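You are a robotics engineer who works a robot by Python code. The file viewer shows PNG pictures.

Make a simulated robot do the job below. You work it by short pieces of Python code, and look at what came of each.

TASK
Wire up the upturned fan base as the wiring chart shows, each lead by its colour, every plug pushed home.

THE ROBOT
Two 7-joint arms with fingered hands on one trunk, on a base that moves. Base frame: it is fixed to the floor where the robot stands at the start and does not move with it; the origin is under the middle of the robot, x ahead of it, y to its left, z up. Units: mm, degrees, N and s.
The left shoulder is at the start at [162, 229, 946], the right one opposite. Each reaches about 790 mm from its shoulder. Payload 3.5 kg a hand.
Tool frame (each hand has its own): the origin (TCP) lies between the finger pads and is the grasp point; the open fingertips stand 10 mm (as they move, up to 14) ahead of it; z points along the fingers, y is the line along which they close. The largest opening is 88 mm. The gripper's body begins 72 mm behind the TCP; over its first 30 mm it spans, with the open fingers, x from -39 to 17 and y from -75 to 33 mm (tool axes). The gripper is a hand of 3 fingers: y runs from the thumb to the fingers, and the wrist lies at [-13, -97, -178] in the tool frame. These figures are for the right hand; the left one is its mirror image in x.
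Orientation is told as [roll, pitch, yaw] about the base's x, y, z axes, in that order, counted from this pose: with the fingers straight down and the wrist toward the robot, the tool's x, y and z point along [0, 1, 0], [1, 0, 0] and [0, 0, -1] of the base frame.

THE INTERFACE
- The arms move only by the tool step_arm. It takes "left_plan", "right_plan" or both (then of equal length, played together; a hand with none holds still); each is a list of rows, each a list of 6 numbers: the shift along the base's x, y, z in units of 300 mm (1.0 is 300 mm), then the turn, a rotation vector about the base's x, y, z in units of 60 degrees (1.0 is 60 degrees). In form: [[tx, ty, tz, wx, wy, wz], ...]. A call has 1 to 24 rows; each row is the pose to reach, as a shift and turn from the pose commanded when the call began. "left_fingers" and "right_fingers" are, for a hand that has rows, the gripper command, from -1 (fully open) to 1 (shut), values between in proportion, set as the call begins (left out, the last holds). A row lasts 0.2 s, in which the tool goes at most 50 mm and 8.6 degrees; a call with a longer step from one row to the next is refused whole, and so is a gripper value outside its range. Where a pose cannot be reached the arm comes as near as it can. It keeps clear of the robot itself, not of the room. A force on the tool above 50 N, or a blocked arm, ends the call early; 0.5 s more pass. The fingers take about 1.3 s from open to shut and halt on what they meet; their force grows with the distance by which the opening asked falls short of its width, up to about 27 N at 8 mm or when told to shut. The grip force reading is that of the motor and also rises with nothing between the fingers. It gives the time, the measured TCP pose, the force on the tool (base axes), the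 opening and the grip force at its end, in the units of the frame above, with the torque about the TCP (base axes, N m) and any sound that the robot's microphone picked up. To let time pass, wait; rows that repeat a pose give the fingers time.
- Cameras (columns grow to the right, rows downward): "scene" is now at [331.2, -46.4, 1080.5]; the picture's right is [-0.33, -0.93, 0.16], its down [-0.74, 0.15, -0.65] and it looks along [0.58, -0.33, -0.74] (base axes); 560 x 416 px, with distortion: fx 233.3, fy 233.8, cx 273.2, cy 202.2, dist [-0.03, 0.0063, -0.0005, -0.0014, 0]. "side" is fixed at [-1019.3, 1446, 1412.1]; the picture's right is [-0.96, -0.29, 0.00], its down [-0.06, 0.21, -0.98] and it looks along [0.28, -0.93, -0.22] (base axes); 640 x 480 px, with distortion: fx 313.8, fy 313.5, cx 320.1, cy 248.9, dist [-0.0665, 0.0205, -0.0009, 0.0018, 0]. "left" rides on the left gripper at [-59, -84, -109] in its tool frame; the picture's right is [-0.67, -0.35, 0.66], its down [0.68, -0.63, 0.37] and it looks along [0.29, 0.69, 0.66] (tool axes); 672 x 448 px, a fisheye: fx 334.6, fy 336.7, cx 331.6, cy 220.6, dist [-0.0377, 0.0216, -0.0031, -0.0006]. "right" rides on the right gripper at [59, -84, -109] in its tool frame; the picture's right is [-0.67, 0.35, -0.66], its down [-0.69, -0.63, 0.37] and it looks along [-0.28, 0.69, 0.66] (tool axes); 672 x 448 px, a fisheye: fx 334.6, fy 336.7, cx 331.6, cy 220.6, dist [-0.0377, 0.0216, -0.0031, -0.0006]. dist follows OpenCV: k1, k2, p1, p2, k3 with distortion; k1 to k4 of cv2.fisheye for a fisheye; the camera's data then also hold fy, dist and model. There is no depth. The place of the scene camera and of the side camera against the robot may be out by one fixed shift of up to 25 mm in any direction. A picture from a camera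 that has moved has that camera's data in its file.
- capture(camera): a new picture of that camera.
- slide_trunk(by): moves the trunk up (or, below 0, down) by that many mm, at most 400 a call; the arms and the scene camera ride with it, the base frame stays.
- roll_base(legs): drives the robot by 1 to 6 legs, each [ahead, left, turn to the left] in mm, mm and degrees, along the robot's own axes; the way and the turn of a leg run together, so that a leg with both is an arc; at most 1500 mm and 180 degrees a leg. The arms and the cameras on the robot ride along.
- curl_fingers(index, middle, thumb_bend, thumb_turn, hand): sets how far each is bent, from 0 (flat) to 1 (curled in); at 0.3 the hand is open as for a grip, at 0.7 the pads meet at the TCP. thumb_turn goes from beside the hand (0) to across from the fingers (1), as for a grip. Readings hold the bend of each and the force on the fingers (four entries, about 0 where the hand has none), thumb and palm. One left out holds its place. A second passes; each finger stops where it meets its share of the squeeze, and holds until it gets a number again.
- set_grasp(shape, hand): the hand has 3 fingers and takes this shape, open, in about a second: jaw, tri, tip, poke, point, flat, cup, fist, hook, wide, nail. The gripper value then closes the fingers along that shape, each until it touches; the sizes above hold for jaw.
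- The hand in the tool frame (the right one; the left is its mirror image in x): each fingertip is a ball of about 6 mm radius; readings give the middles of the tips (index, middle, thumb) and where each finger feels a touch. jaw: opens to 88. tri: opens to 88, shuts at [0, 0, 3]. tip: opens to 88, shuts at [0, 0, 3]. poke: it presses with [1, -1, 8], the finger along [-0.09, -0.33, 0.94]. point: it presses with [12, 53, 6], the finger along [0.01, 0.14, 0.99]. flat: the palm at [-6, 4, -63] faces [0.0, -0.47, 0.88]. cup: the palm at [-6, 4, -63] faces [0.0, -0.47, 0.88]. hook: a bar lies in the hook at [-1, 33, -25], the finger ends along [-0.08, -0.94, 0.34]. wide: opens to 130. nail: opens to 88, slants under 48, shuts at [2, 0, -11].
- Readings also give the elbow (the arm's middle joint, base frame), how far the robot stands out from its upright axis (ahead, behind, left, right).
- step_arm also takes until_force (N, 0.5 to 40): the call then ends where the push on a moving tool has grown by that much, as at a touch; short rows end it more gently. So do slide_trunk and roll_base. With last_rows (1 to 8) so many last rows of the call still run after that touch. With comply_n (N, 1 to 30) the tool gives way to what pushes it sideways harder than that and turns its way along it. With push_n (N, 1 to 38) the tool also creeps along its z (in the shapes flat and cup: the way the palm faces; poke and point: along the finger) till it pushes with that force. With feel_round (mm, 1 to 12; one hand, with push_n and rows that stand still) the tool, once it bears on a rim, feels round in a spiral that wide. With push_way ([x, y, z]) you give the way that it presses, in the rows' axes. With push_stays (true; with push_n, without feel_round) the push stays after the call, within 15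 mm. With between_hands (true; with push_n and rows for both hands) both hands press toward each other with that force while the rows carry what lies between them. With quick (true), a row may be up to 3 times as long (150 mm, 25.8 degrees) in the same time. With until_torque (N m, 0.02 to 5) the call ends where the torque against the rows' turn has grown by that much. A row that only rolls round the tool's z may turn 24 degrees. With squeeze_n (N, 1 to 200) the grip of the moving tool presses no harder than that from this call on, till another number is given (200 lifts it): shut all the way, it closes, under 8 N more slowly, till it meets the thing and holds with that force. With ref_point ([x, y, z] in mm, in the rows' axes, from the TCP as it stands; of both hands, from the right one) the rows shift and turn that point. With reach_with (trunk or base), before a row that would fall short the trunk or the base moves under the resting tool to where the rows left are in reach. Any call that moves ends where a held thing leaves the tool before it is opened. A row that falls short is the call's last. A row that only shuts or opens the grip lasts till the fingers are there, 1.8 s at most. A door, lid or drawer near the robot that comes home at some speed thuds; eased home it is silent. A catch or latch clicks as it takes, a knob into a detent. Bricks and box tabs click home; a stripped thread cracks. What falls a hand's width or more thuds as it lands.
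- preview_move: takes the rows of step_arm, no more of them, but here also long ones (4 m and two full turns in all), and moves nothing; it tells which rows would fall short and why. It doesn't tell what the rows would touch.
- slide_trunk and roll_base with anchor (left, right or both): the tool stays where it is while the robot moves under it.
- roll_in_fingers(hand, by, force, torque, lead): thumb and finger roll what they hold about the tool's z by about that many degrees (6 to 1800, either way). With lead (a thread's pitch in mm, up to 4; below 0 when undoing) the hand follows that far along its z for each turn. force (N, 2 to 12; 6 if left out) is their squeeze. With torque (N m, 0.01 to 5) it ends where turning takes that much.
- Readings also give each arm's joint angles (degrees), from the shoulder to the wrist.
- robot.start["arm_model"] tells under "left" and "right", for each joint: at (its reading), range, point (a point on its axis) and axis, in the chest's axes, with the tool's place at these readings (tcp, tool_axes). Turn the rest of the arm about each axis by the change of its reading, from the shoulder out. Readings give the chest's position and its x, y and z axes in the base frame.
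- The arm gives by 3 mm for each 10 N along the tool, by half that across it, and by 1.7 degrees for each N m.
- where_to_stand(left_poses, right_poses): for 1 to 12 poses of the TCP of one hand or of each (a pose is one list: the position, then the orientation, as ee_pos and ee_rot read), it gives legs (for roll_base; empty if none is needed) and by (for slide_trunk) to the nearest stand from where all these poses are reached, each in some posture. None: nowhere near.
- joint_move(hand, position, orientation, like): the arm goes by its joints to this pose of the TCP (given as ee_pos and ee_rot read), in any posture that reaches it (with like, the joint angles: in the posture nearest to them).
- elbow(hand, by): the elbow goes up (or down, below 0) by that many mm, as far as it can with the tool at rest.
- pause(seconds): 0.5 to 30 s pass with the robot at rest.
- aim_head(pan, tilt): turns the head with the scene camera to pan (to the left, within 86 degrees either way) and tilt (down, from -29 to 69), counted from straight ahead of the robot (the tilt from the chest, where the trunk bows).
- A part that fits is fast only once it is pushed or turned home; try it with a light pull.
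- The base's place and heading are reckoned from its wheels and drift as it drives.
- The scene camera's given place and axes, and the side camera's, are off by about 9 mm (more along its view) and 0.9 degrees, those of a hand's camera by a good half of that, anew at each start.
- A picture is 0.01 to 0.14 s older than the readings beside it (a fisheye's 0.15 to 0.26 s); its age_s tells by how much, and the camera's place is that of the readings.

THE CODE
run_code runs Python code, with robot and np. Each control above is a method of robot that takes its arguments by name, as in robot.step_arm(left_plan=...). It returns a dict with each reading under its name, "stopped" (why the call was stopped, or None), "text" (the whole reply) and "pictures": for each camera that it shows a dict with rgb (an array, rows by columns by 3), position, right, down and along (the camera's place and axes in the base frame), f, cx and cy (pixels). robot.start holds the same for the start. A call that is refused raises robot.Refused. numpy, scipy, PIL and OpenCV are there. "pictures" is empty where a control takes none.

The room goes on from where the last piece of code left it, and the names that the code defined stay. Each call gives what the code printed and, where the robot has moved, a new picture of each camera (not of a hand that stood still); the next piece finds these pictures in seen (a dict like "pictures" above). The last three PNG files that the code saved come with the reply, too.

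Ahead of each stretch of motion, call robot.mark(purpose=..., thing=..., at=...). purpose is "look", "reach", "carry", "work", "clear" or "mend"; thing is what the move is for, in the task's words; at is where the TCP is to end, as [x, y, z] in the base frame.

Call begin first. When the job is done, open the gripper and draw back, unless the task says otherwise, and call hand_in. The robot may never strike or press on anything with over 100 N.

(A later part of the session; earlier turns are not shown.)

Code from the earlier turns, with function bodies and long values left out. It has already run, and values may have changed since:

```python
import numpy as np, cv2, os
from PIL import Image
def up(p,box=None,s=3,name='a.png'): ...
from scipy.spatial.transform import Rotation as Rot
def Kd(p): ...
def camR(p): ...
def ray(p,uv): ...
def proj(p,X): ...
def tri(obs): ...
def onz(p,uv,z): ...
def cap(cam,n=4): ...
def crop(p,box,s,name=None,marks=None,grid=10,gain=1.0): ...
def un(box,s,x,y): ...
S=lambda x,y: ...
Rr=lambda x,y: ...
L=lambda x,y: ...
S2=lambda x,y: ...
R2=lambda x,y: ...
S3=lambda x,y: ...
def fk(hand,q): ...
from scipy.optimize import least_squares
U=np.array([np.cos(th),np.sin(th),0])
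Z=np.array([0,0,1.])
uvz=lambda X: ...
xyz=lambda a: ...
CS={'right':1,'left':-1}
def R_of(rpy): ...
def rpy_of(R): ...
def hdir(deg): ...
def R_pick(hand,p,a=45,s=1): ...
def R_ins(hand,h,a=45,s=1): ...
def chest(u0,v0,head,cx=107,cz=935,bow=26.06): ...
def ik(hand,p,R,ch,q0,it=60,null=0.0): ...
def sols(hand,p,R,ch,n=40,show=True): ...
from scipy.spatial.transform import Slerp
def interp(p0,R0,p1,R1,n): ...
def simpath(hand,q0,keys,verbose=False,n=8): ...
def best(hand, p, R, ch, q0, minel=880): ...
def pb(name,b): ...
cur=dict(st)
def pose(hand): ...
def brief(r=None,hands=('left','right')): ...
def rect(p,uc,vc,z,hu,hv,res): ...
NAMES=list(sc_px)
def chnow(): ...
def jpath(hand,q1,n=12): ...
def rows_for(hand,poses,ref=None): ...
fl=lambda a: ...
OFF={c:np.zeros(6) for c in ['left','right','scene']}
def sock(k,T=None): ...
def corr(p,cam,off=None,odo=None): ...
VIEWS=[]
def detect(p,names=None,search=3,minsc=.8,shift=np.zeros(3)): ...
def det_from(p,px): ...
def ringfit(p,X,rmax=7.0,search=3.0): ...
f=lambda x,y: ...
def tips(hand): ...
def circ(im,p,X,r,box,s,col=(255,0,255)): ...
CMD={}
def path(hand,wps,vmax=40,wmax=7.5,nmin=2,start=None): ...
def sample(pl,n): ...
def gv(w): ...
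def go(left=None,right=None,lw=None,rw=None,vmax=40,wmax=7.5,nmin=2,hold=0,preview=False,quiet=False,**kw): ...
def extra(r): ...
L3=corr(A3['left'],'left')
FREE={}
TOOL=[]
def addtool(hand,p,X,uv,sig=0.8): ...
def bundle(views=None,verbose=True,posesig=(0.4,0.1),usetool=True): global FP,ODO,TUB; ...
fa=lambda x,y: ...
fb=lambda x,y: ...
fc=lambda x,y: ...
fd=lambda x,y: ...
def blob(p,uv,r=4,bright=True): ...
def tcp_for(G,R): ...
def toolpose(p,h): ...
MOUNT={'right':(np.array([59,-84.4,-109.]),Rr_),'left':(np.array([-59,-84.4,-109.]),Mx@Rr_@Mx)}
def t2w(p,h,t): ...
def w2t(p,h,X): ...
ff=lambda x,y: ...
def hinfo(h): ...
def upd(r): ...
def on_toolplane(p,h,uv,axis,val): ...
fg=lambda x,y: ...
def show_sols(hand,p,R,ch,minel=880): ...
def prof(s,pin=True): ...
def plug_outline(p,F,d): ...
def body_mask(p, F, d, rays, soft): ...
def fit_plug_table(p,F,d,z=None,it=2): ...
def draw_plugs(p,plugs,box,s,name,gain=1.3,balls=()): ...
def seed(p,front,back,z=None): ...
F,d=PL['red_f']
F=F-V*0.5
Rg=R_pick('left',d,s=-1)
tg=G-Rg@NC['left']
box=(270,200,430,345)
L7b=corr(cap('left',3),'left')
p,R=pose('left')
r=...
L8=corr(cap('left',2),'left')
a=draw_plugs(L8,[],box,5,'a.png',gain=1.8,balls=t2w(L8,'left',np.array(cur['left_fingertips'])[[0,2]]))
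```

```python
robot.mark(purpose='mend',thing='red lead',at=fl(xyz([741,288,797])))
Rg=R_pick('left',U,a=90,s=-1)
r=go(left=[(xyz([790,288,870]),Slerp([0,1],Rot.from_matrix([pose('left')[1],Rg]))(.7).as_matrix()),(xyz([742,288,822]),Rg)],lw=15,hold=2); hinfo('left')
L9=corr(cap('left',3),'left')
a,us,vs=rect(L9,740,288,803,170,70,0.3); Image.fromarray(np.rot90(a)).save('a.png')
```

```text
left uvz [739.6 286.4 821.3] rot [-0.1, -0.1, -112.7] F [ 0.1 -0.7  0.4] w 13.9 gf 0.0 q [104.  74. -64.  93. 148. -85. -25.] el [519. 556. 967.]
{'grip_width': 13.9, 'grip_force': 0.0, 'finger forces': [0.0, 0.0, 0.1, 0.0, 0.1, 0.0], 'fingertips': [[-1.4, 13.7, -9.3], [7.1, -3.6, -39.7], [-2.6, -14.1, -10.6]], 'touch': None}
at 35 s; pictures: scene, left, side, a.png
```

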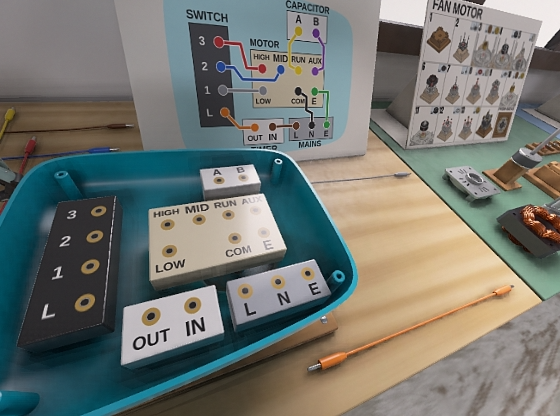

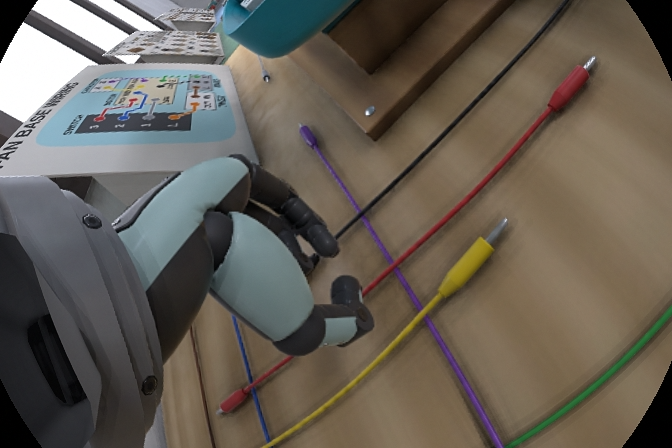

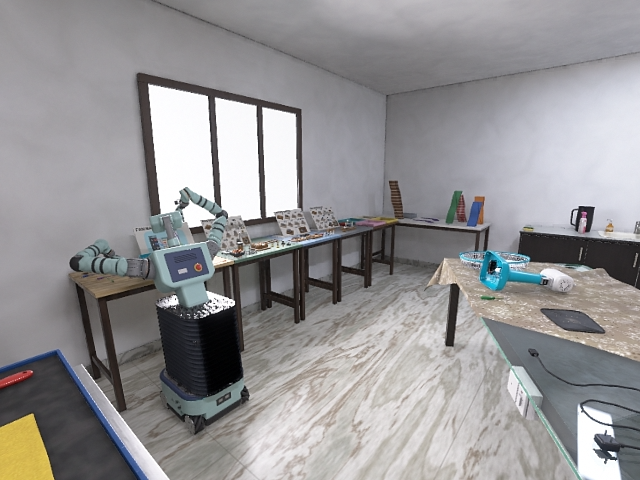

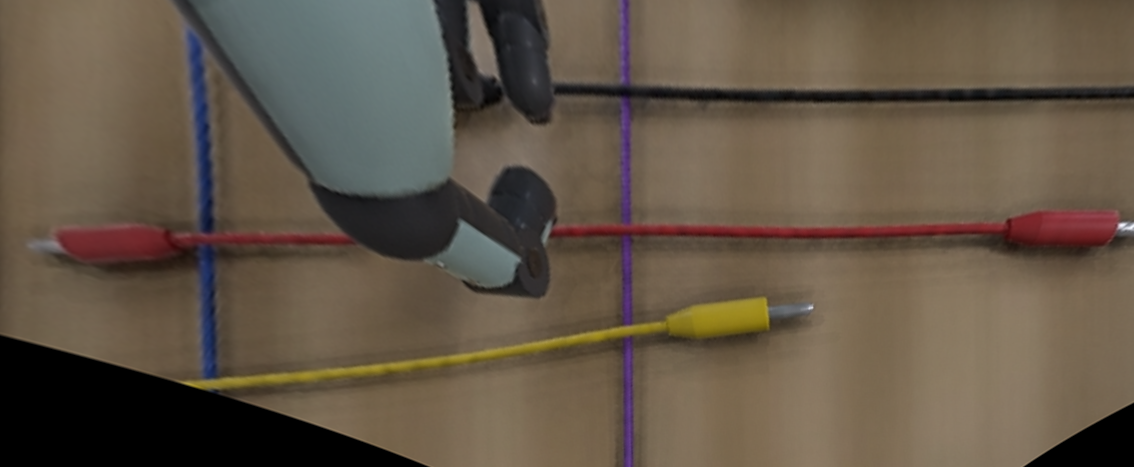

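```python
tp,_=toolpose(L9,'left'); print(uvz(tp))
err=xyz([742,288,822])-tp; err[2]=0
def nail_pick(hand,tg,R,sq=5):
    r=go(**{hand:[(tg+Z*7,R)]},quiet=True)
    r=go(**{hand:[(tg-Z*4,R)]},vmax=3.5,until_force=2.5); hinfo(hand)
    r=upd(robot.step_arm(**{hand+'_plan':[[0]*6]*2,hand+'_fingers':1},squeeze_n=sq,push_n=3,push_way=[0,0,-1])); CMD.pop(hand,None); brief(r,[hand]); hinfo(hand)
nail_pick('left',xyz([742,288,796])+err*.7,Rg)
p,R=pose('left')
r=go(left=[(p+Z*30,Rg)],vmax=8,hold=1); hinfo('left')
L8=corr(cap('left',2),'left')
a=draw_plugs(L8,[],box,5,'a.png',gain=1.8)
```

```text
[739.3478523  285.48459999 821.97299443]
OFF TARGET left [-3.8 -1.5  1.4] []
STOPPED: stopped in row 6 (left hand): the force on the tool changed by as much as was asked; the commanded pose now lies on the row's line, as far along as the tool got
left uvz [745.3 290.4 796.8] rot [0.0, -0.1, -113.2] F [-0.3  0.4  0.4] w 14.1 gf 0.1 q [100.  73. -63.  92. 146. -83. -28.] el [522. 557. 952.]
{'grip_width': 14.1, 'grip_force': 0.1, 'finger forces': [0.3, 0.0, 0.0, 0.0, 0.0, 0.1], 'fingertips': [[-1.4, 13.7, -9.3], [7.1, -3.6, -39.7], [-2.6, -14.1, -10.6]], 'touch': None}
left uvz [745.3 289.8 796.4] rot [-0.1, -0.1, -113.2] F [-0.1 -1.2  2.2] w 0.0 gf 5.2 q [100.  73. -63.  91. 146. -83. -29.] el [523. 553. 952.]
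{'grip_width': 0.0, 'grip_force': 5.2, 'finger forces': [2.3, 0.0, 0.0, 0.1, 0.1, 0.0], 'fingertips': [[-4.1, 3.3, -10.7], [7.4, -3.3, -44.9], [-2.1, -7.4, -11.0]], 'touch': [[-5.9, 1.7, -4.2], None, None]}
left uvz [744.8 290.3 823.9] rot [0.0, -0.1, -113.2] F [ 0.6 -0.5  0.1] w 0.0 gf 4.5 q [104.  73. -63.  90. 149. -87. -26.] el [525. 553. 965.]
{'grip_width': 0.0, 'grip_force': 4.5, 'finger forces': [0.1, 0.0, 0.0, 0.1, 0.0, 0.1], 'fingertips': [[-4.1, 3.3, -10.7], [7.0, -1.8, -48.0], [-2.1, -7.4, -11.0]], 'touch': None}
at 41 s; pictures: scene, left, side, a.png
```

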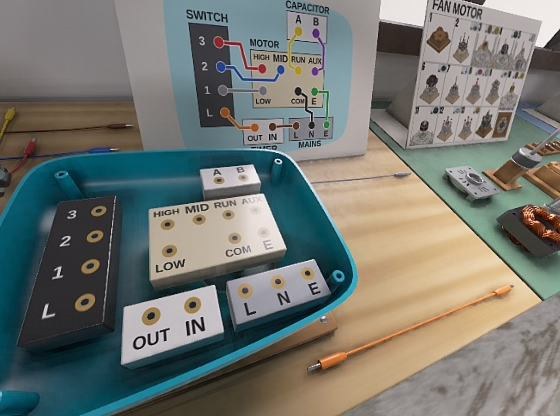

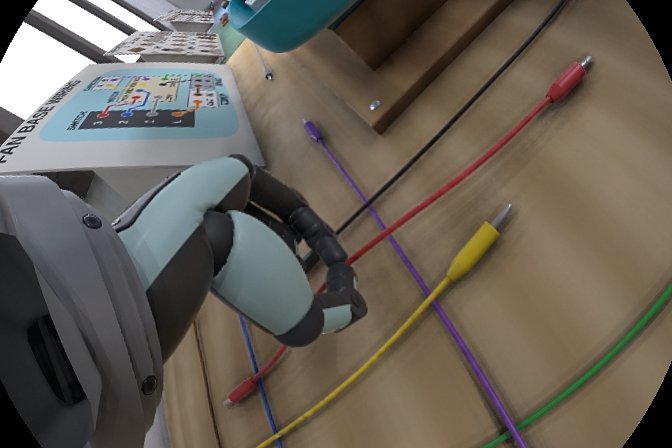

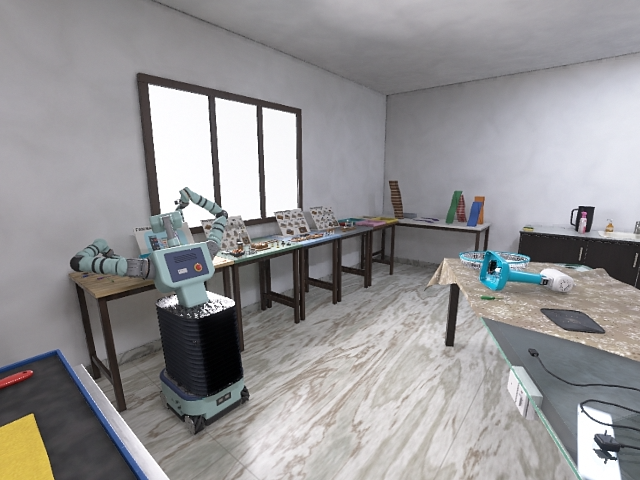

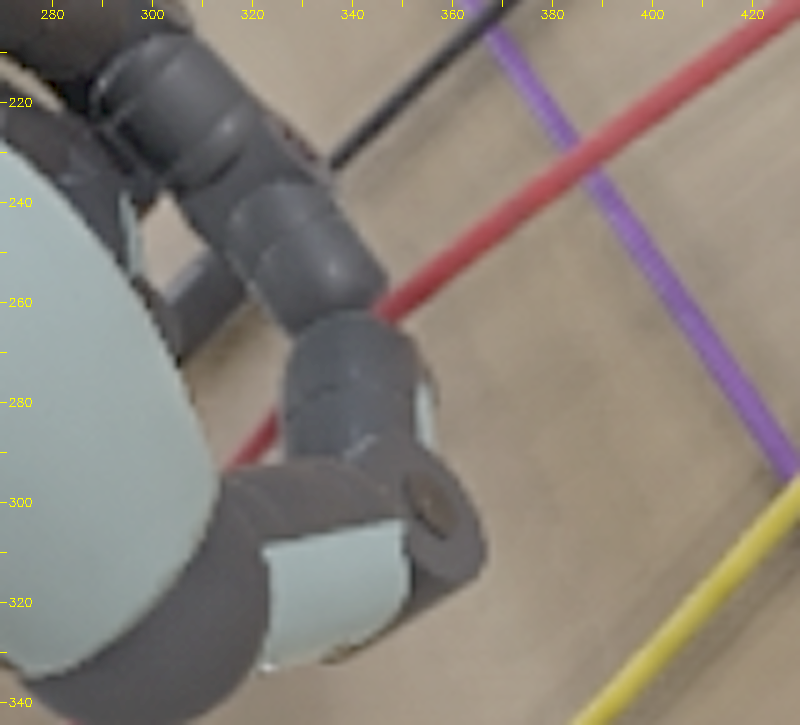

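```python
robot.mark(purpose='carry',thing='red lead',at=fl(xyz([700,280,1000])))
r=go(left=[(xyz([735,288,900]),Rg),(xyz([715,288,1000]),Rg)],vmax=16,hold=3); hinfo('left')
```

```text
left uvz [713.9 288.4 997.8] rot [0.2, 0.4, -113.1] F [ 0.2 -0.1 -0.5] w 0.0 gf 5.1 q [ 119.   70.  -49.   82.  165. -117.    2.] el [ 532.  530. 1020.]
{'grip_width': 0.0, 'grip_force': 5.1, 'finger forces': [0.0, 0.0, 0.0, 0.0, 0.0, 0.0], 'fingertips': [[-4.1, 3.3, -10.7], [7.0, -1.8, -48.0], [-2.1, -7.4, -11.0]], 'touch': None}
at 45 s; pictures: scene, left, side
```

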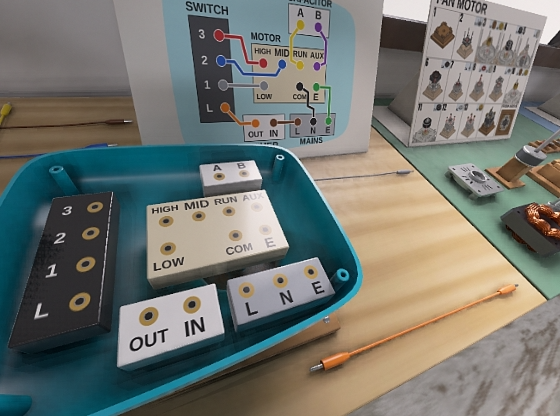

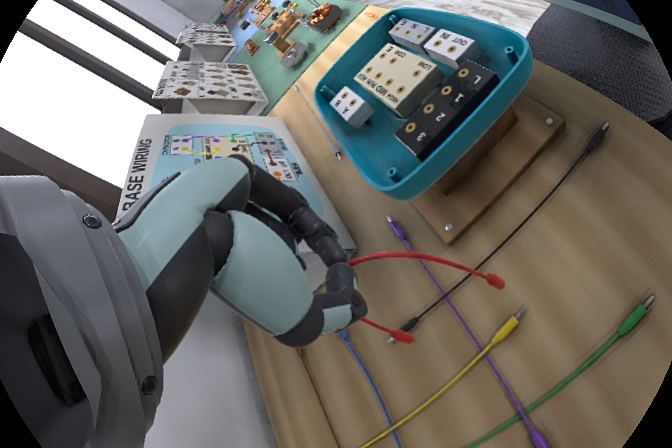

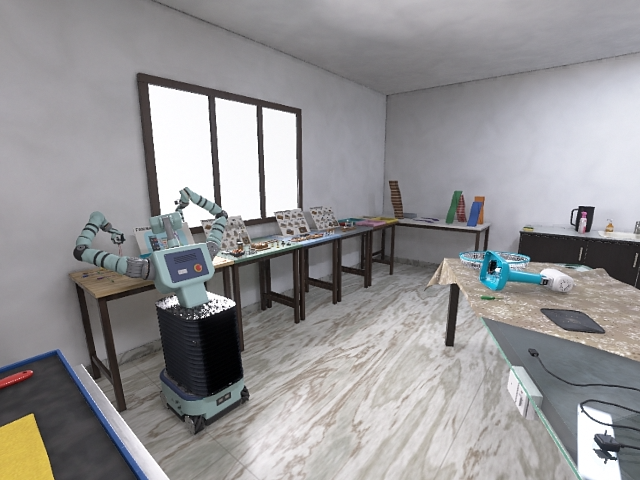

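```python
L10=corr(cap('left',3),'left')
d=detect(L10,search=2); VIEWS.append(('left',L10,1,d)); print(len(d))
crop(L10,(300,230,520,360),5,'a.png',gain=1.5)
robot.mark(purpose='carry',thing='red lead',at=fl(xyz([620,270,1150])))
go(left=[(xyz([620,270,1000]),Rg)],preview=True)
r=go(left=[(xyz([620,270,1000]),Rg)],vmax=22)
r=upd(robot.slide_trunk(by=150)); CMD.clear(); brief(r); print([l for l in r['text'].split('\n') if l.startswith(('chest','trunk','stands'))]); extra(r)
```

```text
18
every row is in reach
left uvz [620.1 269.4 998.7] rot [0.2, 0.4, -113.1] F [-0.6  0.1 -0.8] w 0.0 gf 5.1 q [ 107.   73.  -30.  105.  164. -116.   20.] el [517. 554. 993.]
left uvz [ 621.3  269.6 1146.2] rot [0.0, 0.3, -112.8] F [0.6 0.1 0.5] w 0.0 gf 4.7 q [  94.   66.  -42.   92.  157. -109.    3.] el [ 456.  540. 1175.]
right uvz [ 559.1  -60.9 1280.2] rot [-0.1, 0.2, -22.7] F [-0.5 -0.3  0.3] w 87.4 gf 0.0 q [ 145.   77.  -77.  106. -116.  121. -160.] el [ 360. -312. 1330.]
['trunk travel left (down, up): [-191.0, 264.0]', 'stands out: [546.0, 247.0, 503.0, 485.0]', 'chest position: [203.7, 34.8, 1111.8]', 'chest axes: [[0.906, -0.3789, -0.1886], [0.3858, 0.9226, -0.0001], [0.174, -0.0727, 0.9821]]']
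at 50 s; pictures: scene, right, left, side, a.png
```

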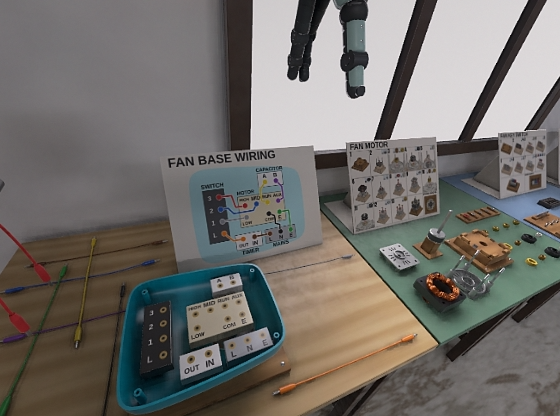

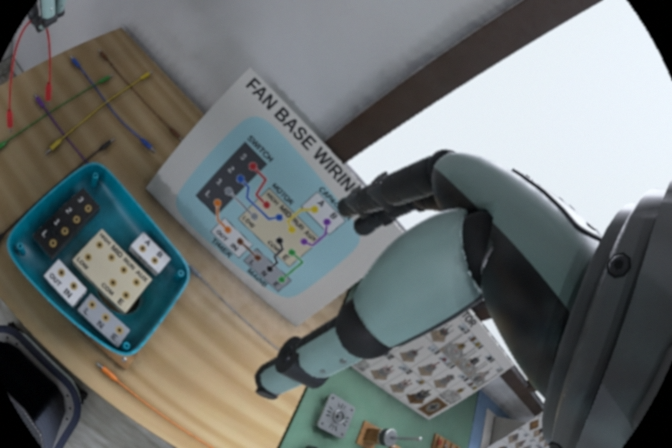

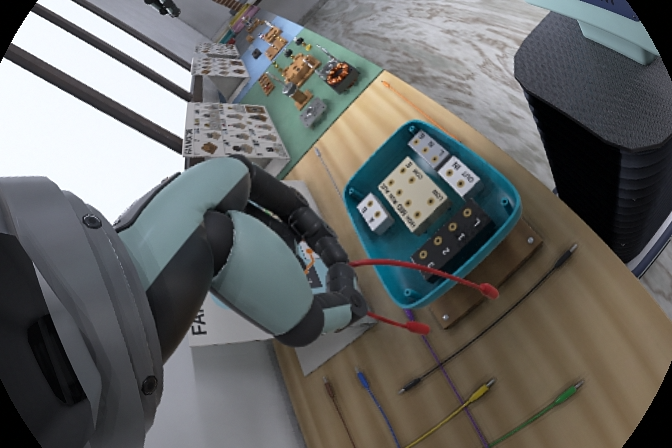

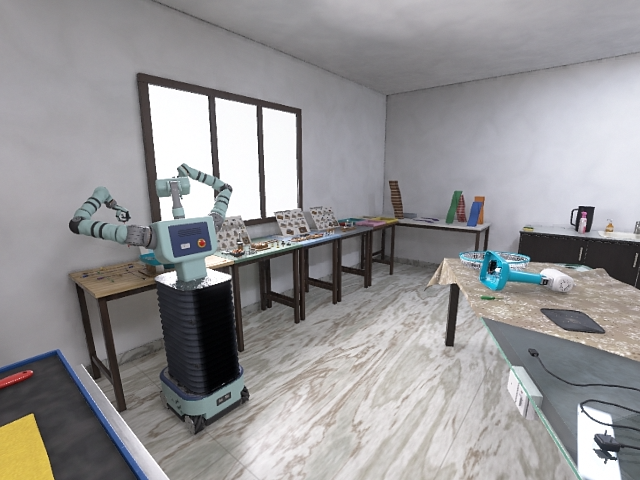

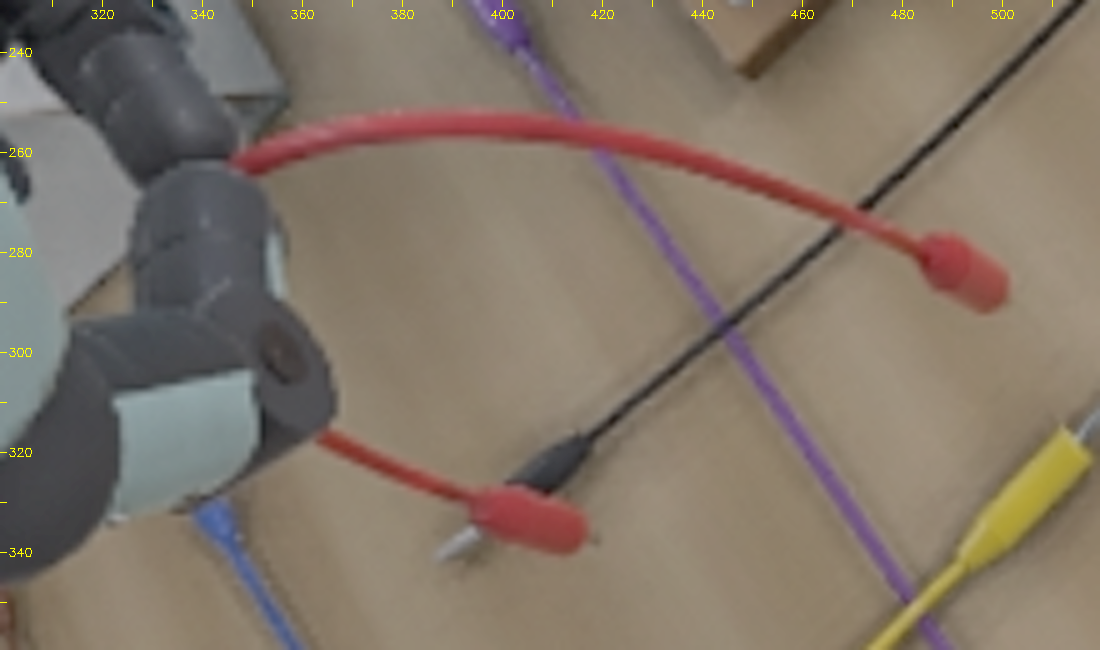

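```python
robot.mark(purpose='look',thing='fan base and red lead',at=fl(pose('left')[0]))
r=upd(robot.aim_head(pan=4,tilt=33)); brief(r)
B={c:corr(cap(c,4),c) for c in ['scene','left','right']}
print(uvz(B['scene']['position']))
for c in B:
    d=detect(B[c],search=3,minsc=.75); VIEWS.append((c,B[c],1,d)); print(c,len(d))
a=crop(B['right'],(0,0,90,150),6,gain=1.4); b_=crop(B['scene'],(60,60,260,285),4,gain=1.4); 
Image.fromarray(np.hstack([a,b_])).save('a.png')
```

```text
left uvz [ 619.9  269.7 1149.8] rot [0.2, 0.2, -112.7] F [ 0.1 -0.3  0.3] w 0.0 gf 5.0 q [  94.   66.  -42.   92.  158. -110.    3.] el [ 453.  536. 1180.]
right uvz [ 557.5  -60.6 1282.8] rot [-0.1, 0.1, -22.7] F [-0.6 -0.1 -0.2] w 87.4 gf 0.0 q [ 145.   77.  -77.  106. -116.  121. -160.] el [ 361. -313. 1329.]
[ 352.35214597  120.4252737  1282.57854156]
scene 18
left 18
right 18
at 51 s; pictures: scene, side, a.png
```

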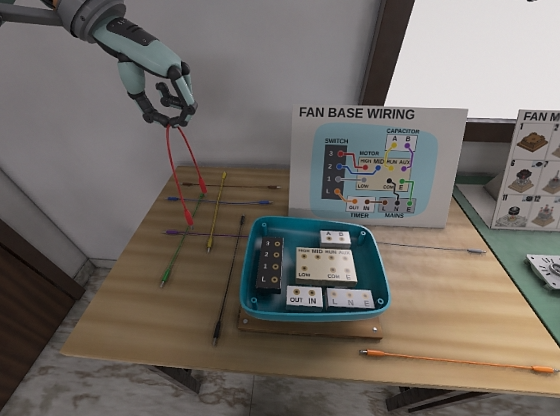

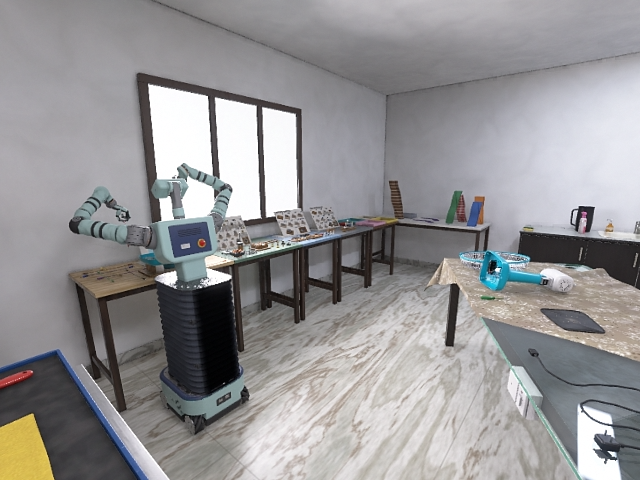

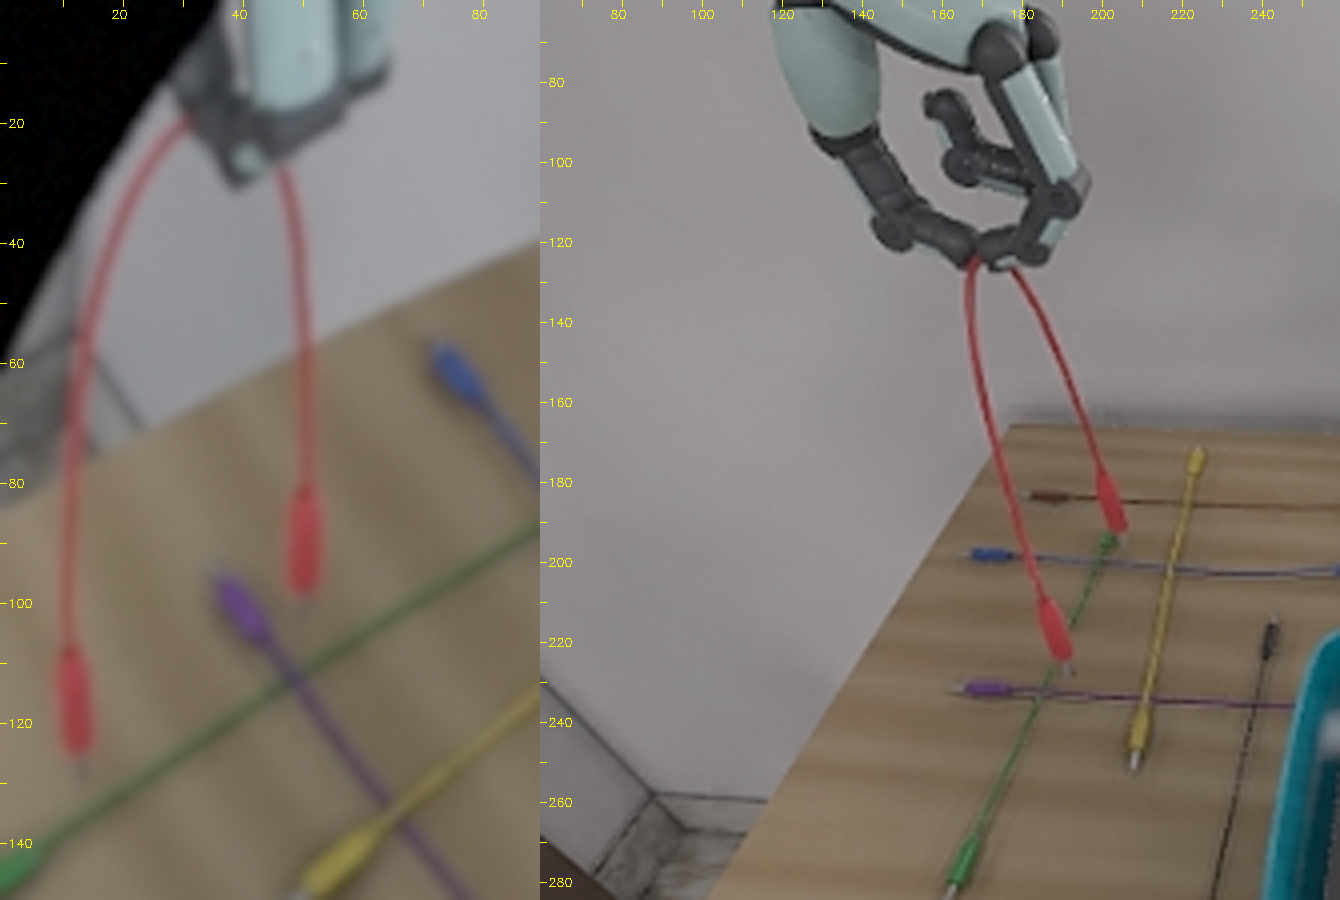

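```python
for k in list(FREE):
    FREE[k]=[o for o in FREE[k] if o[1].get('raw',o[1]) is not L3['raw']]
TOOL[:]=[t for t in TOOL]
addtool('left',L7b,t2w(L7b,'left',[-2.0,16.5,-10.0]),(322,242),1.2)
bundle(verbose=2,posesig=(0.7,0.1))
B={c:corr(B[c],c) for c in B}
def roi(p,F,d,pad=6):
    uv=np.vstack(plug_outline(p,F,d)[:1]); lo=np.floor(uv.min(0)-pad).astype(int); hi=np.ceil(uv.max(0)+pad).astype(int)
    lo=np.maximum(lo,0); hi=np.minimum(hi,[p['rgb'].shape[1]-1,p['rgb'].shape[0]-1])
    yy,xx=np.mgrid[lo[1]:hi[1]+1,lo[0]:hi[0]+1]; return ray(p,np.c_[xx.ravel(),yy.ravel()]),p['rgb'][yy,xx].reshape(-1,3).astype(float)
def feat(im):
    ft=np.log(im+8); return np.c_[ft[:,0]-ft[:,1],ft[:,2]-ft[:,1],ft.mean(1)*.35]
def cord_mask(p,F,d,rays,soft):
    cs=rays@d; sn=np.sqrt(np.maximum(1-cs**2,1e-4)); n=np.cross(rays,d)/sn[:,None]; w=F-p['position']; m=np.cross(n,rays); s=(m@w)/(m@d)
    return 1/(1+np.exp(np.clip(np.maximum(np.abs(n@w)-1.3,(28-s)*sn)/soft,-30,30)))
def fit_plug3d(pics,F,d,it=2,verbose=True):
    d=d/np.linalg.norm(d)
    for _ in range(it):
        data=[]
        for p in pics:
            rays,im=roi(p,F,d); ft=feat(im); soft=np.linalg.norm(F-p['position'])/p['f']*(.7 if p.get('cam')=='right' else .4)
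            m=body_mask(p,F,d,rays,soft); fg=np.median(ft[m>.7*m.max()],0); bg=np.median(ft[m<.1],0); ax=fg-bg
            t=(ft-bg)@ax/(ax@ax); off=np.linalg.norm(ft-bg-np.outer(t,ax),axis=1)/np.linalg.norm(ax)
            data.append((p,rays,np.clip(t,0,1)*np.exp(-(off/.7)**4),soft))
        a=np.cross(d,[1,.3,0.1]); a/=np.linalg.norm(a); b=np.cross(d,a); C=F-d*15
        def mk(x):
            dd=d+a*x[3]/15+b*x[4]/15; dd/=np.linalg.norm(dd); return C+x[:3]+dd*15,dd
        def res(x):
            F2,d2=mk(x); return np.concatenate([np.maximum(body_mask(p,F2,d2,rays,soft),.8*cord_mask(p,F2,d2,rays,soft))-t for p,rays,t,soft in data]+[x*0.02])
        o=least_squares(res,np.zeros(5),jac='3-point',x_scale=1); F,d=mk(o.x)
    if verbose: print('F',uvz(F).round(1),'d',uvz(d).round(3),'tilt %.1f'%np.degrees(np.arccos(-d[2])))
    return F,d
def show_plug(pics,plugs,name='a.png',half=28,s=7,gain=1.4,balls=None):
    ims=[]
    for p in pics:
        c=proj(p,plugs[0][0]-plugs[0][1]*8); h=int(half*np.clip(200/np.linalg.norm(plugs[0][0]-p['position'])*p['f']/335*1.6,.7,2)); 
        x0=int(np.clip(c[0]-h,0,p['rgb'].shape[1]-2*h)); y0=int(np.clip(c[1]-h,0,p['rgb'].shape[0]-2*h))
        im=draw_plugs(p,plugs,(x0,y0,x0+2*h,y0+2*h),420/(2*h),None,gain,balls=balls if balls is not None else ()); ims.append(cv2.resize(im,(420,420)))
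    Image.fromarray(np.hstack(ims)).save(name)
def seed3(obsF,obsB):
    F=tri(obsF)[0]; Bk=tri(obsB)[0]; d=F-Bk; return F,d/np.linalg.norm(d)
pics=list(B.values())
Pn=fit_plug3d(pics,*seed3([(B['right'],(12.5,125)),(B['scene'],(190,224))],[(B['right'],(11,107)),(B['scene'],(185.5,209))]))
Pf=fit_plug3d(pics,*seed3([(B['right'],(50.5,99)),(B['scene'],(204.5,192.5))],[(B['right'],(51,80)),(B['scene'],(200,177))]))
show_plug(pics,[Pn],'a.png'); show_plug(pics,[Pf],'b.png')
```

```text
scene 0 15 rms px 0.14 pose dev [-0.29  0.18 -0.47  0.03 -0.04  0.03]
   left 0 6 rms px 0.06 pose dev [ 0.3   0.16  0.25 -0.04  0.02  0.02]
   right 0 18 rms px 0.04 pose dev [ 1.09 -0.2  -0.14  0.04  0.1   0.04]
   scene 1 18 rms px 0.16 pose dev [-0.13 -0.22  0.38  0.01 -0.01 -0.01]
   scene 1 18 rms px 0.16 pose dev [ 0.02 -0.24  0.31  0.01 -0.02 -0.01]
   right 1 18 rms px 0.06 pose dev [-0.59 -0.07  1.03 -0.03 -0.    0.01]
   right 1 18 rms px 0.05 pose dev [ 0.37  0.28 -0.64 -0.02 -0.02 -0.  ]
   left 1 2 rms px 0.07 pose dev [-0.17 -0.63  0.2   0.15 -0.05 -0.02]
   left 1 16 rms px 0.08 pose dev [ 0.21  1.21  0.26 -0.16  0.01  0.03]
   left 1 18 rms px 0.06 pose dev [-0.18 -0.21 -0.37  0.02 -0.02 -0.02]
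   scene 1 18 rms px 0.08 pose dev [ 0.4   0.3  -0.21 -0.05  0.08 -0.01]
   left 1 18 rms px 0.06 pose dev [ 0.18 -0.23 -0.41  0.03  0.03 -0.03]
   right 1 18 rms px 0.04 pose dev [ 0.01  0.18 -0.17 -0.01 -0.03 -0.04]
   yel_tip [664.5 310.7 806.4] [0.1 0.2 0.2]
   yel_front [677.9 312.7 808.5] [0. 0.]
   yel_back [708.  316.  808.2] [0.1 0.1]
   blk_tip [465.4 244.  806.7] [0.4 0.3 0.6 0.1]
   red_tip [566.  287.  807.1] [0.9 0.6 0.2 0.1]
   scr_nl [511.1 192.3 814.3] [0.4 0.2 0.5 0.4 0.4 0.2]
   red_back [608.8 287.4 805.4] [0.5 2.  0.6]
   tool left [-1.5 -0.2]
   tool left [-0.4 -1.6]
   tool left [0.4 1.8]
   tool right [-0.4  0.4]
   tool right [-0.7 -0.7]
   tool left [0.3 0.2]
left [ -2.62   1.77 -10.49   0.11  -0.49  -0.32] sd [0.44 0.45 0.77 0.1  0.1  0.1 ]
right [ 0.87  0.81 -0.02 -0.19 -0.09  0.03] sd [0.64 0.63 1.09 0.14 0.12 0.1 ]
scene [-0.68  5.85  7.51  0.26 -0.06 -0.12] sd [0.71 0.75 0.88 0.09 0.11 0.12]
TUB [606.06, 86.05, 901.7, 0.21, 1.0] sd [0.58 0.52 0.74 0.13 0.  ] odo {0: array([-0.00314198,  1.69802049, -0.04331882]), 1: None}
F [ 586.9  274.5 1005.3] d [-0.023 -0.008 -1.   ] tilt 1.4
F [ 646.4  265.7 1020.4] d [ 0.055 -0.024 -0.998] tilt 3.4
at 51 s; pictures: a.png, b.png
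```

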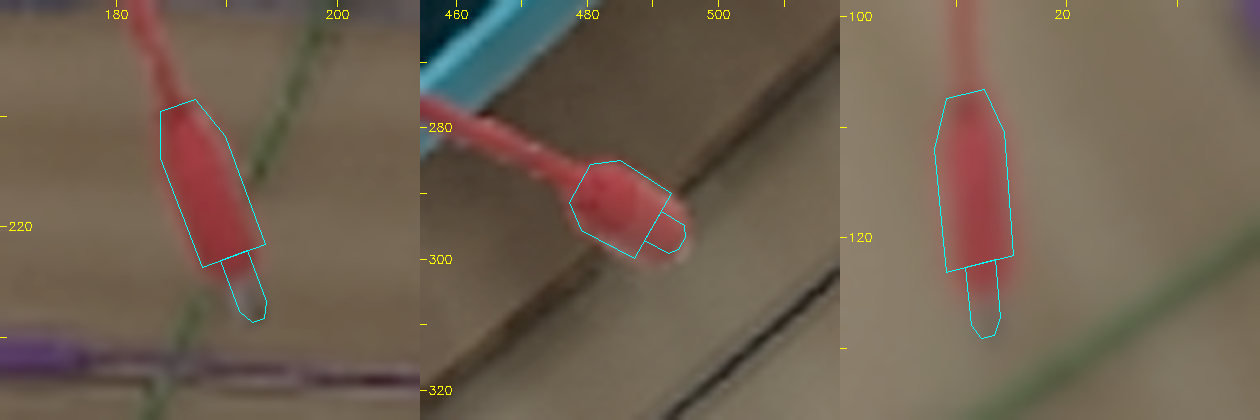

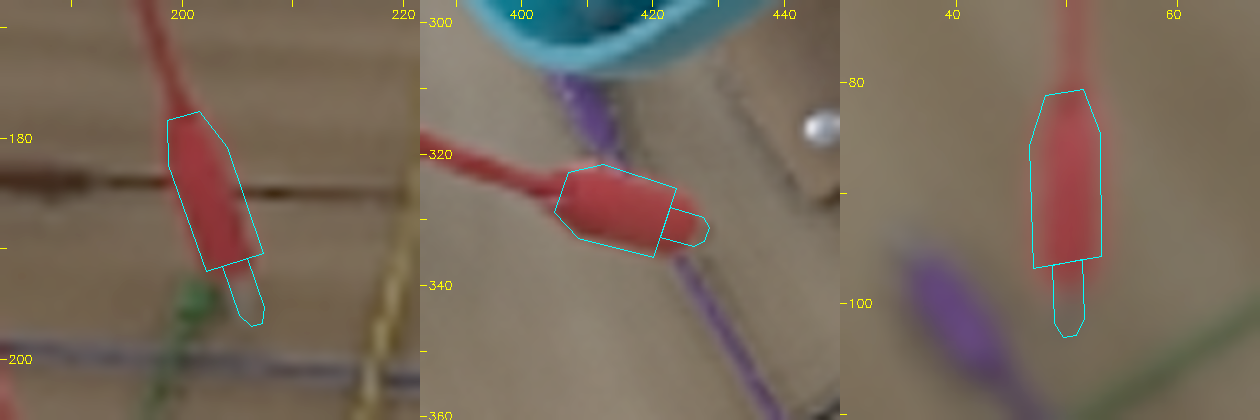

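```python
chN=chnow(); print(uvz(chN[0]))
def R_hand(hand,fing,lean=0,tilt=0):
    """z down; fingers' side toward bearing fing; lean>0 leans the hand to its camera side; tilt>0 leans it to its wrist side"""
    y=hdir(fing); z=-Z; x=np.cross(y,z); R=np.stack([x,y,z],1)
    return R@Rot.from_euler('y',-lean*CS[hand],degrees=True).as_matrix()@Rot.from_euler('x',-tilt,degrees=True).as_matrix()
print(np.abs(R_hand('right',90,24)-R_ins('right',-U,24)).max(),np.abs(R_hand('left',-90)-Rg).max(), uvz(R_hand('left',-90,0,20)@np.array([0,0,-100])))
for nm,h,p,R in [('R near grasp','right',[606,86,985],R_hand('right',90,24)),('R far grasp','right',[666,86,935],R_hand('right',90,-22)),('R yaw0','right',[606,60,919],R_hand('right',0,0)),('R yaw0 lean','right',[534,12,919],R_hand('right',0,24)),('R yaw0 lean-','right',[534,12,919],R_hand('right',0,-22)),('R SWL','right',[554,139,919],R_hand('right',90,24)),
    ('L present','left',[639,82,1113],Rg),('L present tilt','left',[639,82,1113],R_hand('left',-90,0,20))]:
    print(nm); show_sols(h,xyz(p),R,chN,minel=930)
```

```text
[ 172.68757021  111.43277388 1112.        ]
2.220446049250313e-16 6.123233995736766e-17 [-5.34355357e-16  3.42020143e+01  9.39692621e+01]
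R near grasp
    (23, array([  58.,   23.,  -20.,  121.,   98., -122.,   13.]), array([ 468., -187.,  939.]))
    (23, array([  69.,   44.,  -38.,  121., -138.,   91.,  136.]), array([ 484., -261., 1026.]))
    (12, array([ 146.,   49., -135.,  122., -112.,    3., -157.]), array([ 433., -192., 1345.]))
R far grasp
    (33, array([  72.,   20.,  -22.,   64.,  131., -129.,   12.]), array([ 509., -144.,  999.]))
    (8, array([ 123.,  -15.,  137.,   65.,  -28., -134.,  -53.]), array([ 474.,   57., 1163.]))
    (13, array([ 120.,   32., -131.,   65., -151.,  -75.,  -53.]), array([ 518., -134., 1223.]))
    (63, array([ 97.,  40., -83.,  65., -65.,  84., 108.]), array([ 526., -193., 1132.]))
    (7, array([122., -16., 135.,  65.,  53., 136.,  27.]), array([ 473.,   59., 1158.]))
R yaw0
    (21, array([  68.,   36.,  -50.,  123.,   89., -139.,  131.]), array([ 491., -222.,  998.]))
    (20, array([ 137.,   39., -126.,  124., -134.,   59.,  -71.]), array([ 474., -142., 1310.]))
R yaw0 lean
    (12, array([ 155.,   18., -135.,  132.,   95.,  -60.,  141.]), array([ 410.,  -20., 1357.]))
    (12, array([ 155.,   18., -134.,  132., -117.,   61.,  -71.]), array([ 413.,  -25., 1356.]))
R yaw0 lean-
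R SWL
    (18, array([  57.,   27.,  -41.,  126.,   79., -102.,   18.]), array([ 462., -200.,  935.]))
    (14, array([  73.,   41.,  -59.,  127., -149.,   79.,  158.]), array([ 497., -240., 1031.]))
    (16, array([ 121.,   46., -110.,  128., -147.,   34., -145.]), array([ 499., -195., 1249.]))
    (8, array([ 148.,   27., -139.,  126.,  152.,   25.,  -59.]), array([ 444.,  -77., 1343.]))
L present
    (36, array([  90.,   22.,  -23.,   81.,  128., -126.,   25.]), array([ 531.,  352., 1096.]))
    (8, array([ 150.,   37., -132.,   81., -156.,  -60.,  -52.]), array([ 429.,  348., 1359.]))
    (46, array([122.,  46., -85.,  82., -64.,  72., 126.]), array([ 490.,  415., 1264.]))
L present tilt
    (42, array([  79.,   23.,  -15.,   90.,  122., -107.,   12.]), array([ 518.,  380., 1039.]))
    (2, array([ 150.,  -21.,  141.,   90.,   -2., -147.,  -51.]), array([ 389.,  117., 1254.]))
    (53, array([117.,  55., -87.,  91., -41.,  50., 117.]), array([ 481.,  465., 1244.]))
at 51 s; pictures: none, as the robot has not moved
```

```python
Rn=R_hand('right',90,24); pR=xyz([545,70,1000])
bR=best('right',pR,Rn,chN,[58,23,-20,121,98,-122,13],minel=980); pb('',bR); jpath('right',bR[1],9)
RL=R_hand('left',-90,0,10)
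go(left=[(xyz([639,82,1113]),RL)],preview=True);
```

```text
(9, array([  62.,   39.,  -27.,  135.,  103., -110.,   24.]), array([ 474., -252.,  990.]))
0.0 tcp [ 552.  -59. 1285.] wrist [ 455.  -72. 1463.] cam [ 4.680e+02 -1.000e+00  1.394e+03]
0.12 tcp [ 527.   52. 1247.] wrist [ 478.  -43. 1420.] cam [ 462.   49. 1382.]
0.25 tcp [ 469.  145. 1259.] wrist [ 494.  -20. 1375.] cam [ 468.   75. 1392.]
0.38 tcp [ 445.  189. 1320.] wrist [ 502.   -5. 1332.] cam [ 508.   75. 1393.]
0.5 tcp [ 496.  192. 1366.] wrist [ 505.    3. 1292.] cam [ 566.   61. 1345.]
0.62 tcp [ 584.  174. 1333.] wrist [ 503.    5. 1255.] cam [ 593.   48. 1251.]
0.75 tcp [ 635.  149. 1221.] wrist [ 498.   -0. 1223.] cam [ 564.   35. 1156.]
0.88 tcp [ 613.  116. 1093.] wrist [ 492.  -11. 1194.] cam [ 503.   15. 1098.]
1.0 tcp [ 545.   70. 1000.] wrist [ 484.  -27. 1168.] cam [ 447.  -14. 1076.]
every row is in reach
at 51 s; pictures: scene, side
```

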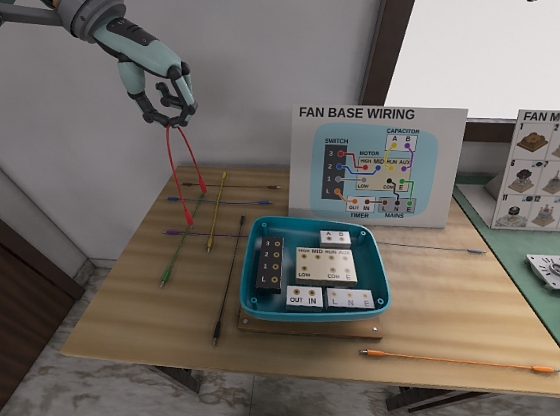

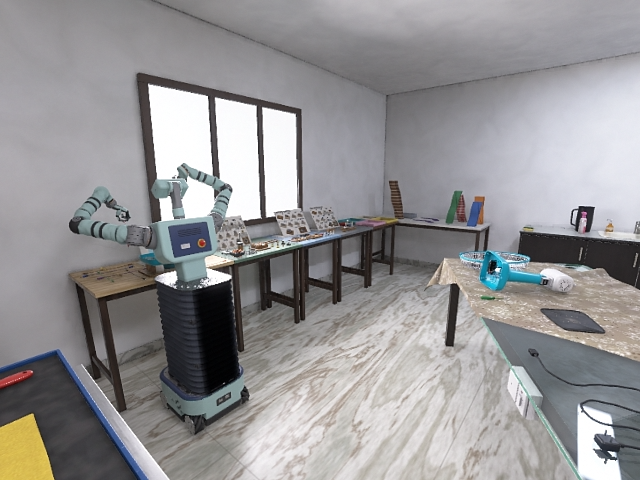

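```python
robot.mark(purpose='reach',thing='red lead, first plug',at=fl(xyz([606,86,985])))
pR=xyz([565,10,1030]); bR=best('right',pR,Rn,chN,[58,23,-20,121,98,-122,13],minel=1000); pb('',bR)
try:
    r=upd(robot.joint_move(hand='right',position=fl(pR),orientation=fl(rpy_of(Rn)),like=fl(bR[1]))); CMD['right']=(pR,Rn); brief(r)
    r=go(left=[(xyz([639,88,1113]),RL)],right=[(xyz([562,78,990]),Rn)],rw=34,vmax=22,hold=3)
except robot.Refused as e: print('refused',e)
```

```text
(12, array([  60.,   48.,  -16.,  132.,  115., -110.,   16.]), array([ 454., -297., 1009.]))
left uvz [ 619.9  269.7 1150.1] rot [0.2, 0.2, -112.7] F [ 0.4 -1.1 -1.4] w 0.0 gf 4.7 q [  94.   66.  -42.   92.  158. -109.    3.] el [ 453.  536. 1180.]
right uvz [ 565.4   10.  1030. ] rot [-24.2, 0.0, 66.9] F [ 0.2 -0.7  0.5] w 87.4 gf 0.1 q [ 66.  61. -27. 133. 111. -90.  10.] el [ 440. -336. 1069.]
left uvz [ 638.7   88.3 1111. ] rot [0.3, -10.1, -113.5] F [-0.1  0.1 -0.2] w 0.0 gf 5.2 q [ 94.  41. -44.  88. 134. -88.   4.] el [ 519.  433. 1139.]
right uvz [561.   76.7 989. ] rot [-24.2, 0.0, 67.0] F [-0.6 -0.3 -0.2] w 32.4 gf 0.1 q [ 70.  49. -39. 132.  96. -91.  19.] el [ 480. -280. 1042.]
at 59 s; pictures: scene, right, left, side
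```

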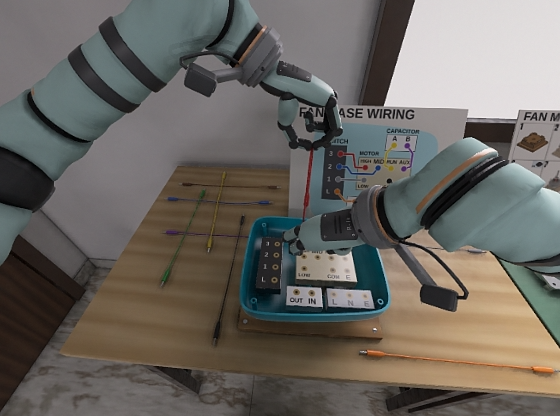

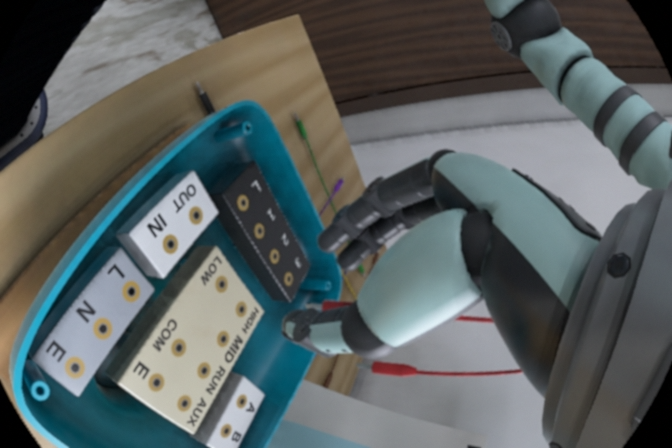

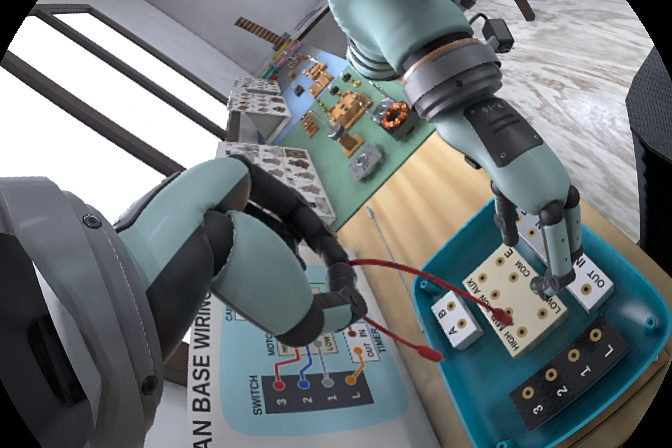

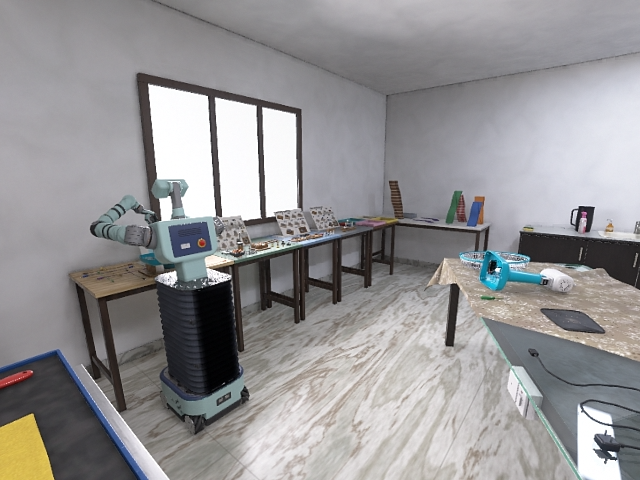

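```python
C1={c:corr(cap(c,4),c) for c in ['left','right']}
for c in C1:
    d=detect(C1[c],search=2,minsc=.9); VIEWS.append((c,C1[c],1,d)); print(c,len(d))
print(cur['right_fingertips'])
bundle(verbose=1,posesig=(0.7,0.1))
FREE_S=set(NAMES)
def lock(p,names=None,verbose=True,minsc=.88):
    cam=p['cam']; p=corr(p,cam); d=detect(p,names or [k for k in NAMES if k in FREE_S],search=2,minsc=minsc)
    e=np.zeros(6)
    if len(d):
        X=np.array([sock(k) for k in d]); uv=np.array(list(d.values()))
        f=lambda e:np.r_[((proj(corr(p,cam,OFF[cam]+e),X)-uv)/.2).ravel(),e/np.array([1,1,1,.12,.12,.12])]
        o=least_squares(f,e,loss='soft_l1',f_scale=2); e=o.x; rms=np.sqrt(((o.fun[:-6]*.2)**2).mean())
    else: rms=0
    q=corr(p,cam,OFF[cam]+e); q['det']=d
    if verbose: print('lock',cam,len(d),'rms %.2f'%rms,e.round(2))
    return q
def toolpose(p,h):
    """tool pose from the (corrected) camera pose"""
    if 'raw' not in p: p=corr(p,h)
    Rc=camR(p)@Rot.from_rotvec(OFF[h][3:],degrees=True).as_matrix().T; pc=p['position']-Rc@OFF[h][:3]
    R=Rc@MOUNT[h][1].T; return pc-R@MOUNT[h][0],R
C1={c:lock(C1[c]) for c in C1}
Pn=fit_plug3d([C1['left']],*seed3([(C1['left'],(508,320)),(C1['right'],(322,307))],[(C1['left'],(495,312)),(C1['right'],(365,311))]))
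Pf=fit_plug3d(list(C1.values()),*seed3([(C1['left'],(438,357)),(C1['right'],(373,368))],[(C1['left'],(418,349)),(C1['right'],(418,371))]))
box=(270,220,520,390)
draw_plugs(C1['right'],[Pn,Pf],box,5,'a.png',balls=t2w(C1['right'],'right',cur['right_fingertips']))
draw_plugs(C1['left'],[Pn,Pf],(410,200,600,380),5,'b.png',balls=t2w(C1['right'],'right',cur['right_fingertips']))
print(uvz(toolpose(C1['right'],'right')[0]))
```

```text
left 14
right 15
[[5.5, 23.1, 4.6], [-8.7, 22.4, 2.3], [0.3, -23.7, 2.6]]
left [ -2.65   1.45 -10.67   0.02  -0.51  -0.35] sd [0.43 0.42 0.68 0.09 0.09 0.09]
right [ 0.9   0.83  0.59 -0.14 -0.08 -0.02] sd [0.52 0.53 0.74 0.12 0.09 0.08]
scene [-0.37  5.56  7.92  0.26 -0.09 -0.17] sd [0.65 0.68 0.7  0.09 0.11 0.1 ]
TUB [606.4, 85.7, 901.61, 0.27, 1.0] sd [0.43 0.4  0.58 0.11 0.  ] odo {0: array([-0.2701829 ,  1.40949151, -0.05247244]), 1: None}
lock left 14 rms 0.04 [-0.03  0.13 -0.95 -0.11  0.01 -0.02]
lock right 17 rms 0.05 [-0.51 -0.45  0.49  0.02  0.05 -0.02]
F [608.   80.7 935.6] d [-0.035  0.027 -0.999] tilt 2.6
F [663.8  87.4 983.3] d [ 0.052  0.006 -0.999] tilt 3.0
[561.36198695  77.75135066 990.55141387]
at 59 s; pictures: a.png, b.png
```

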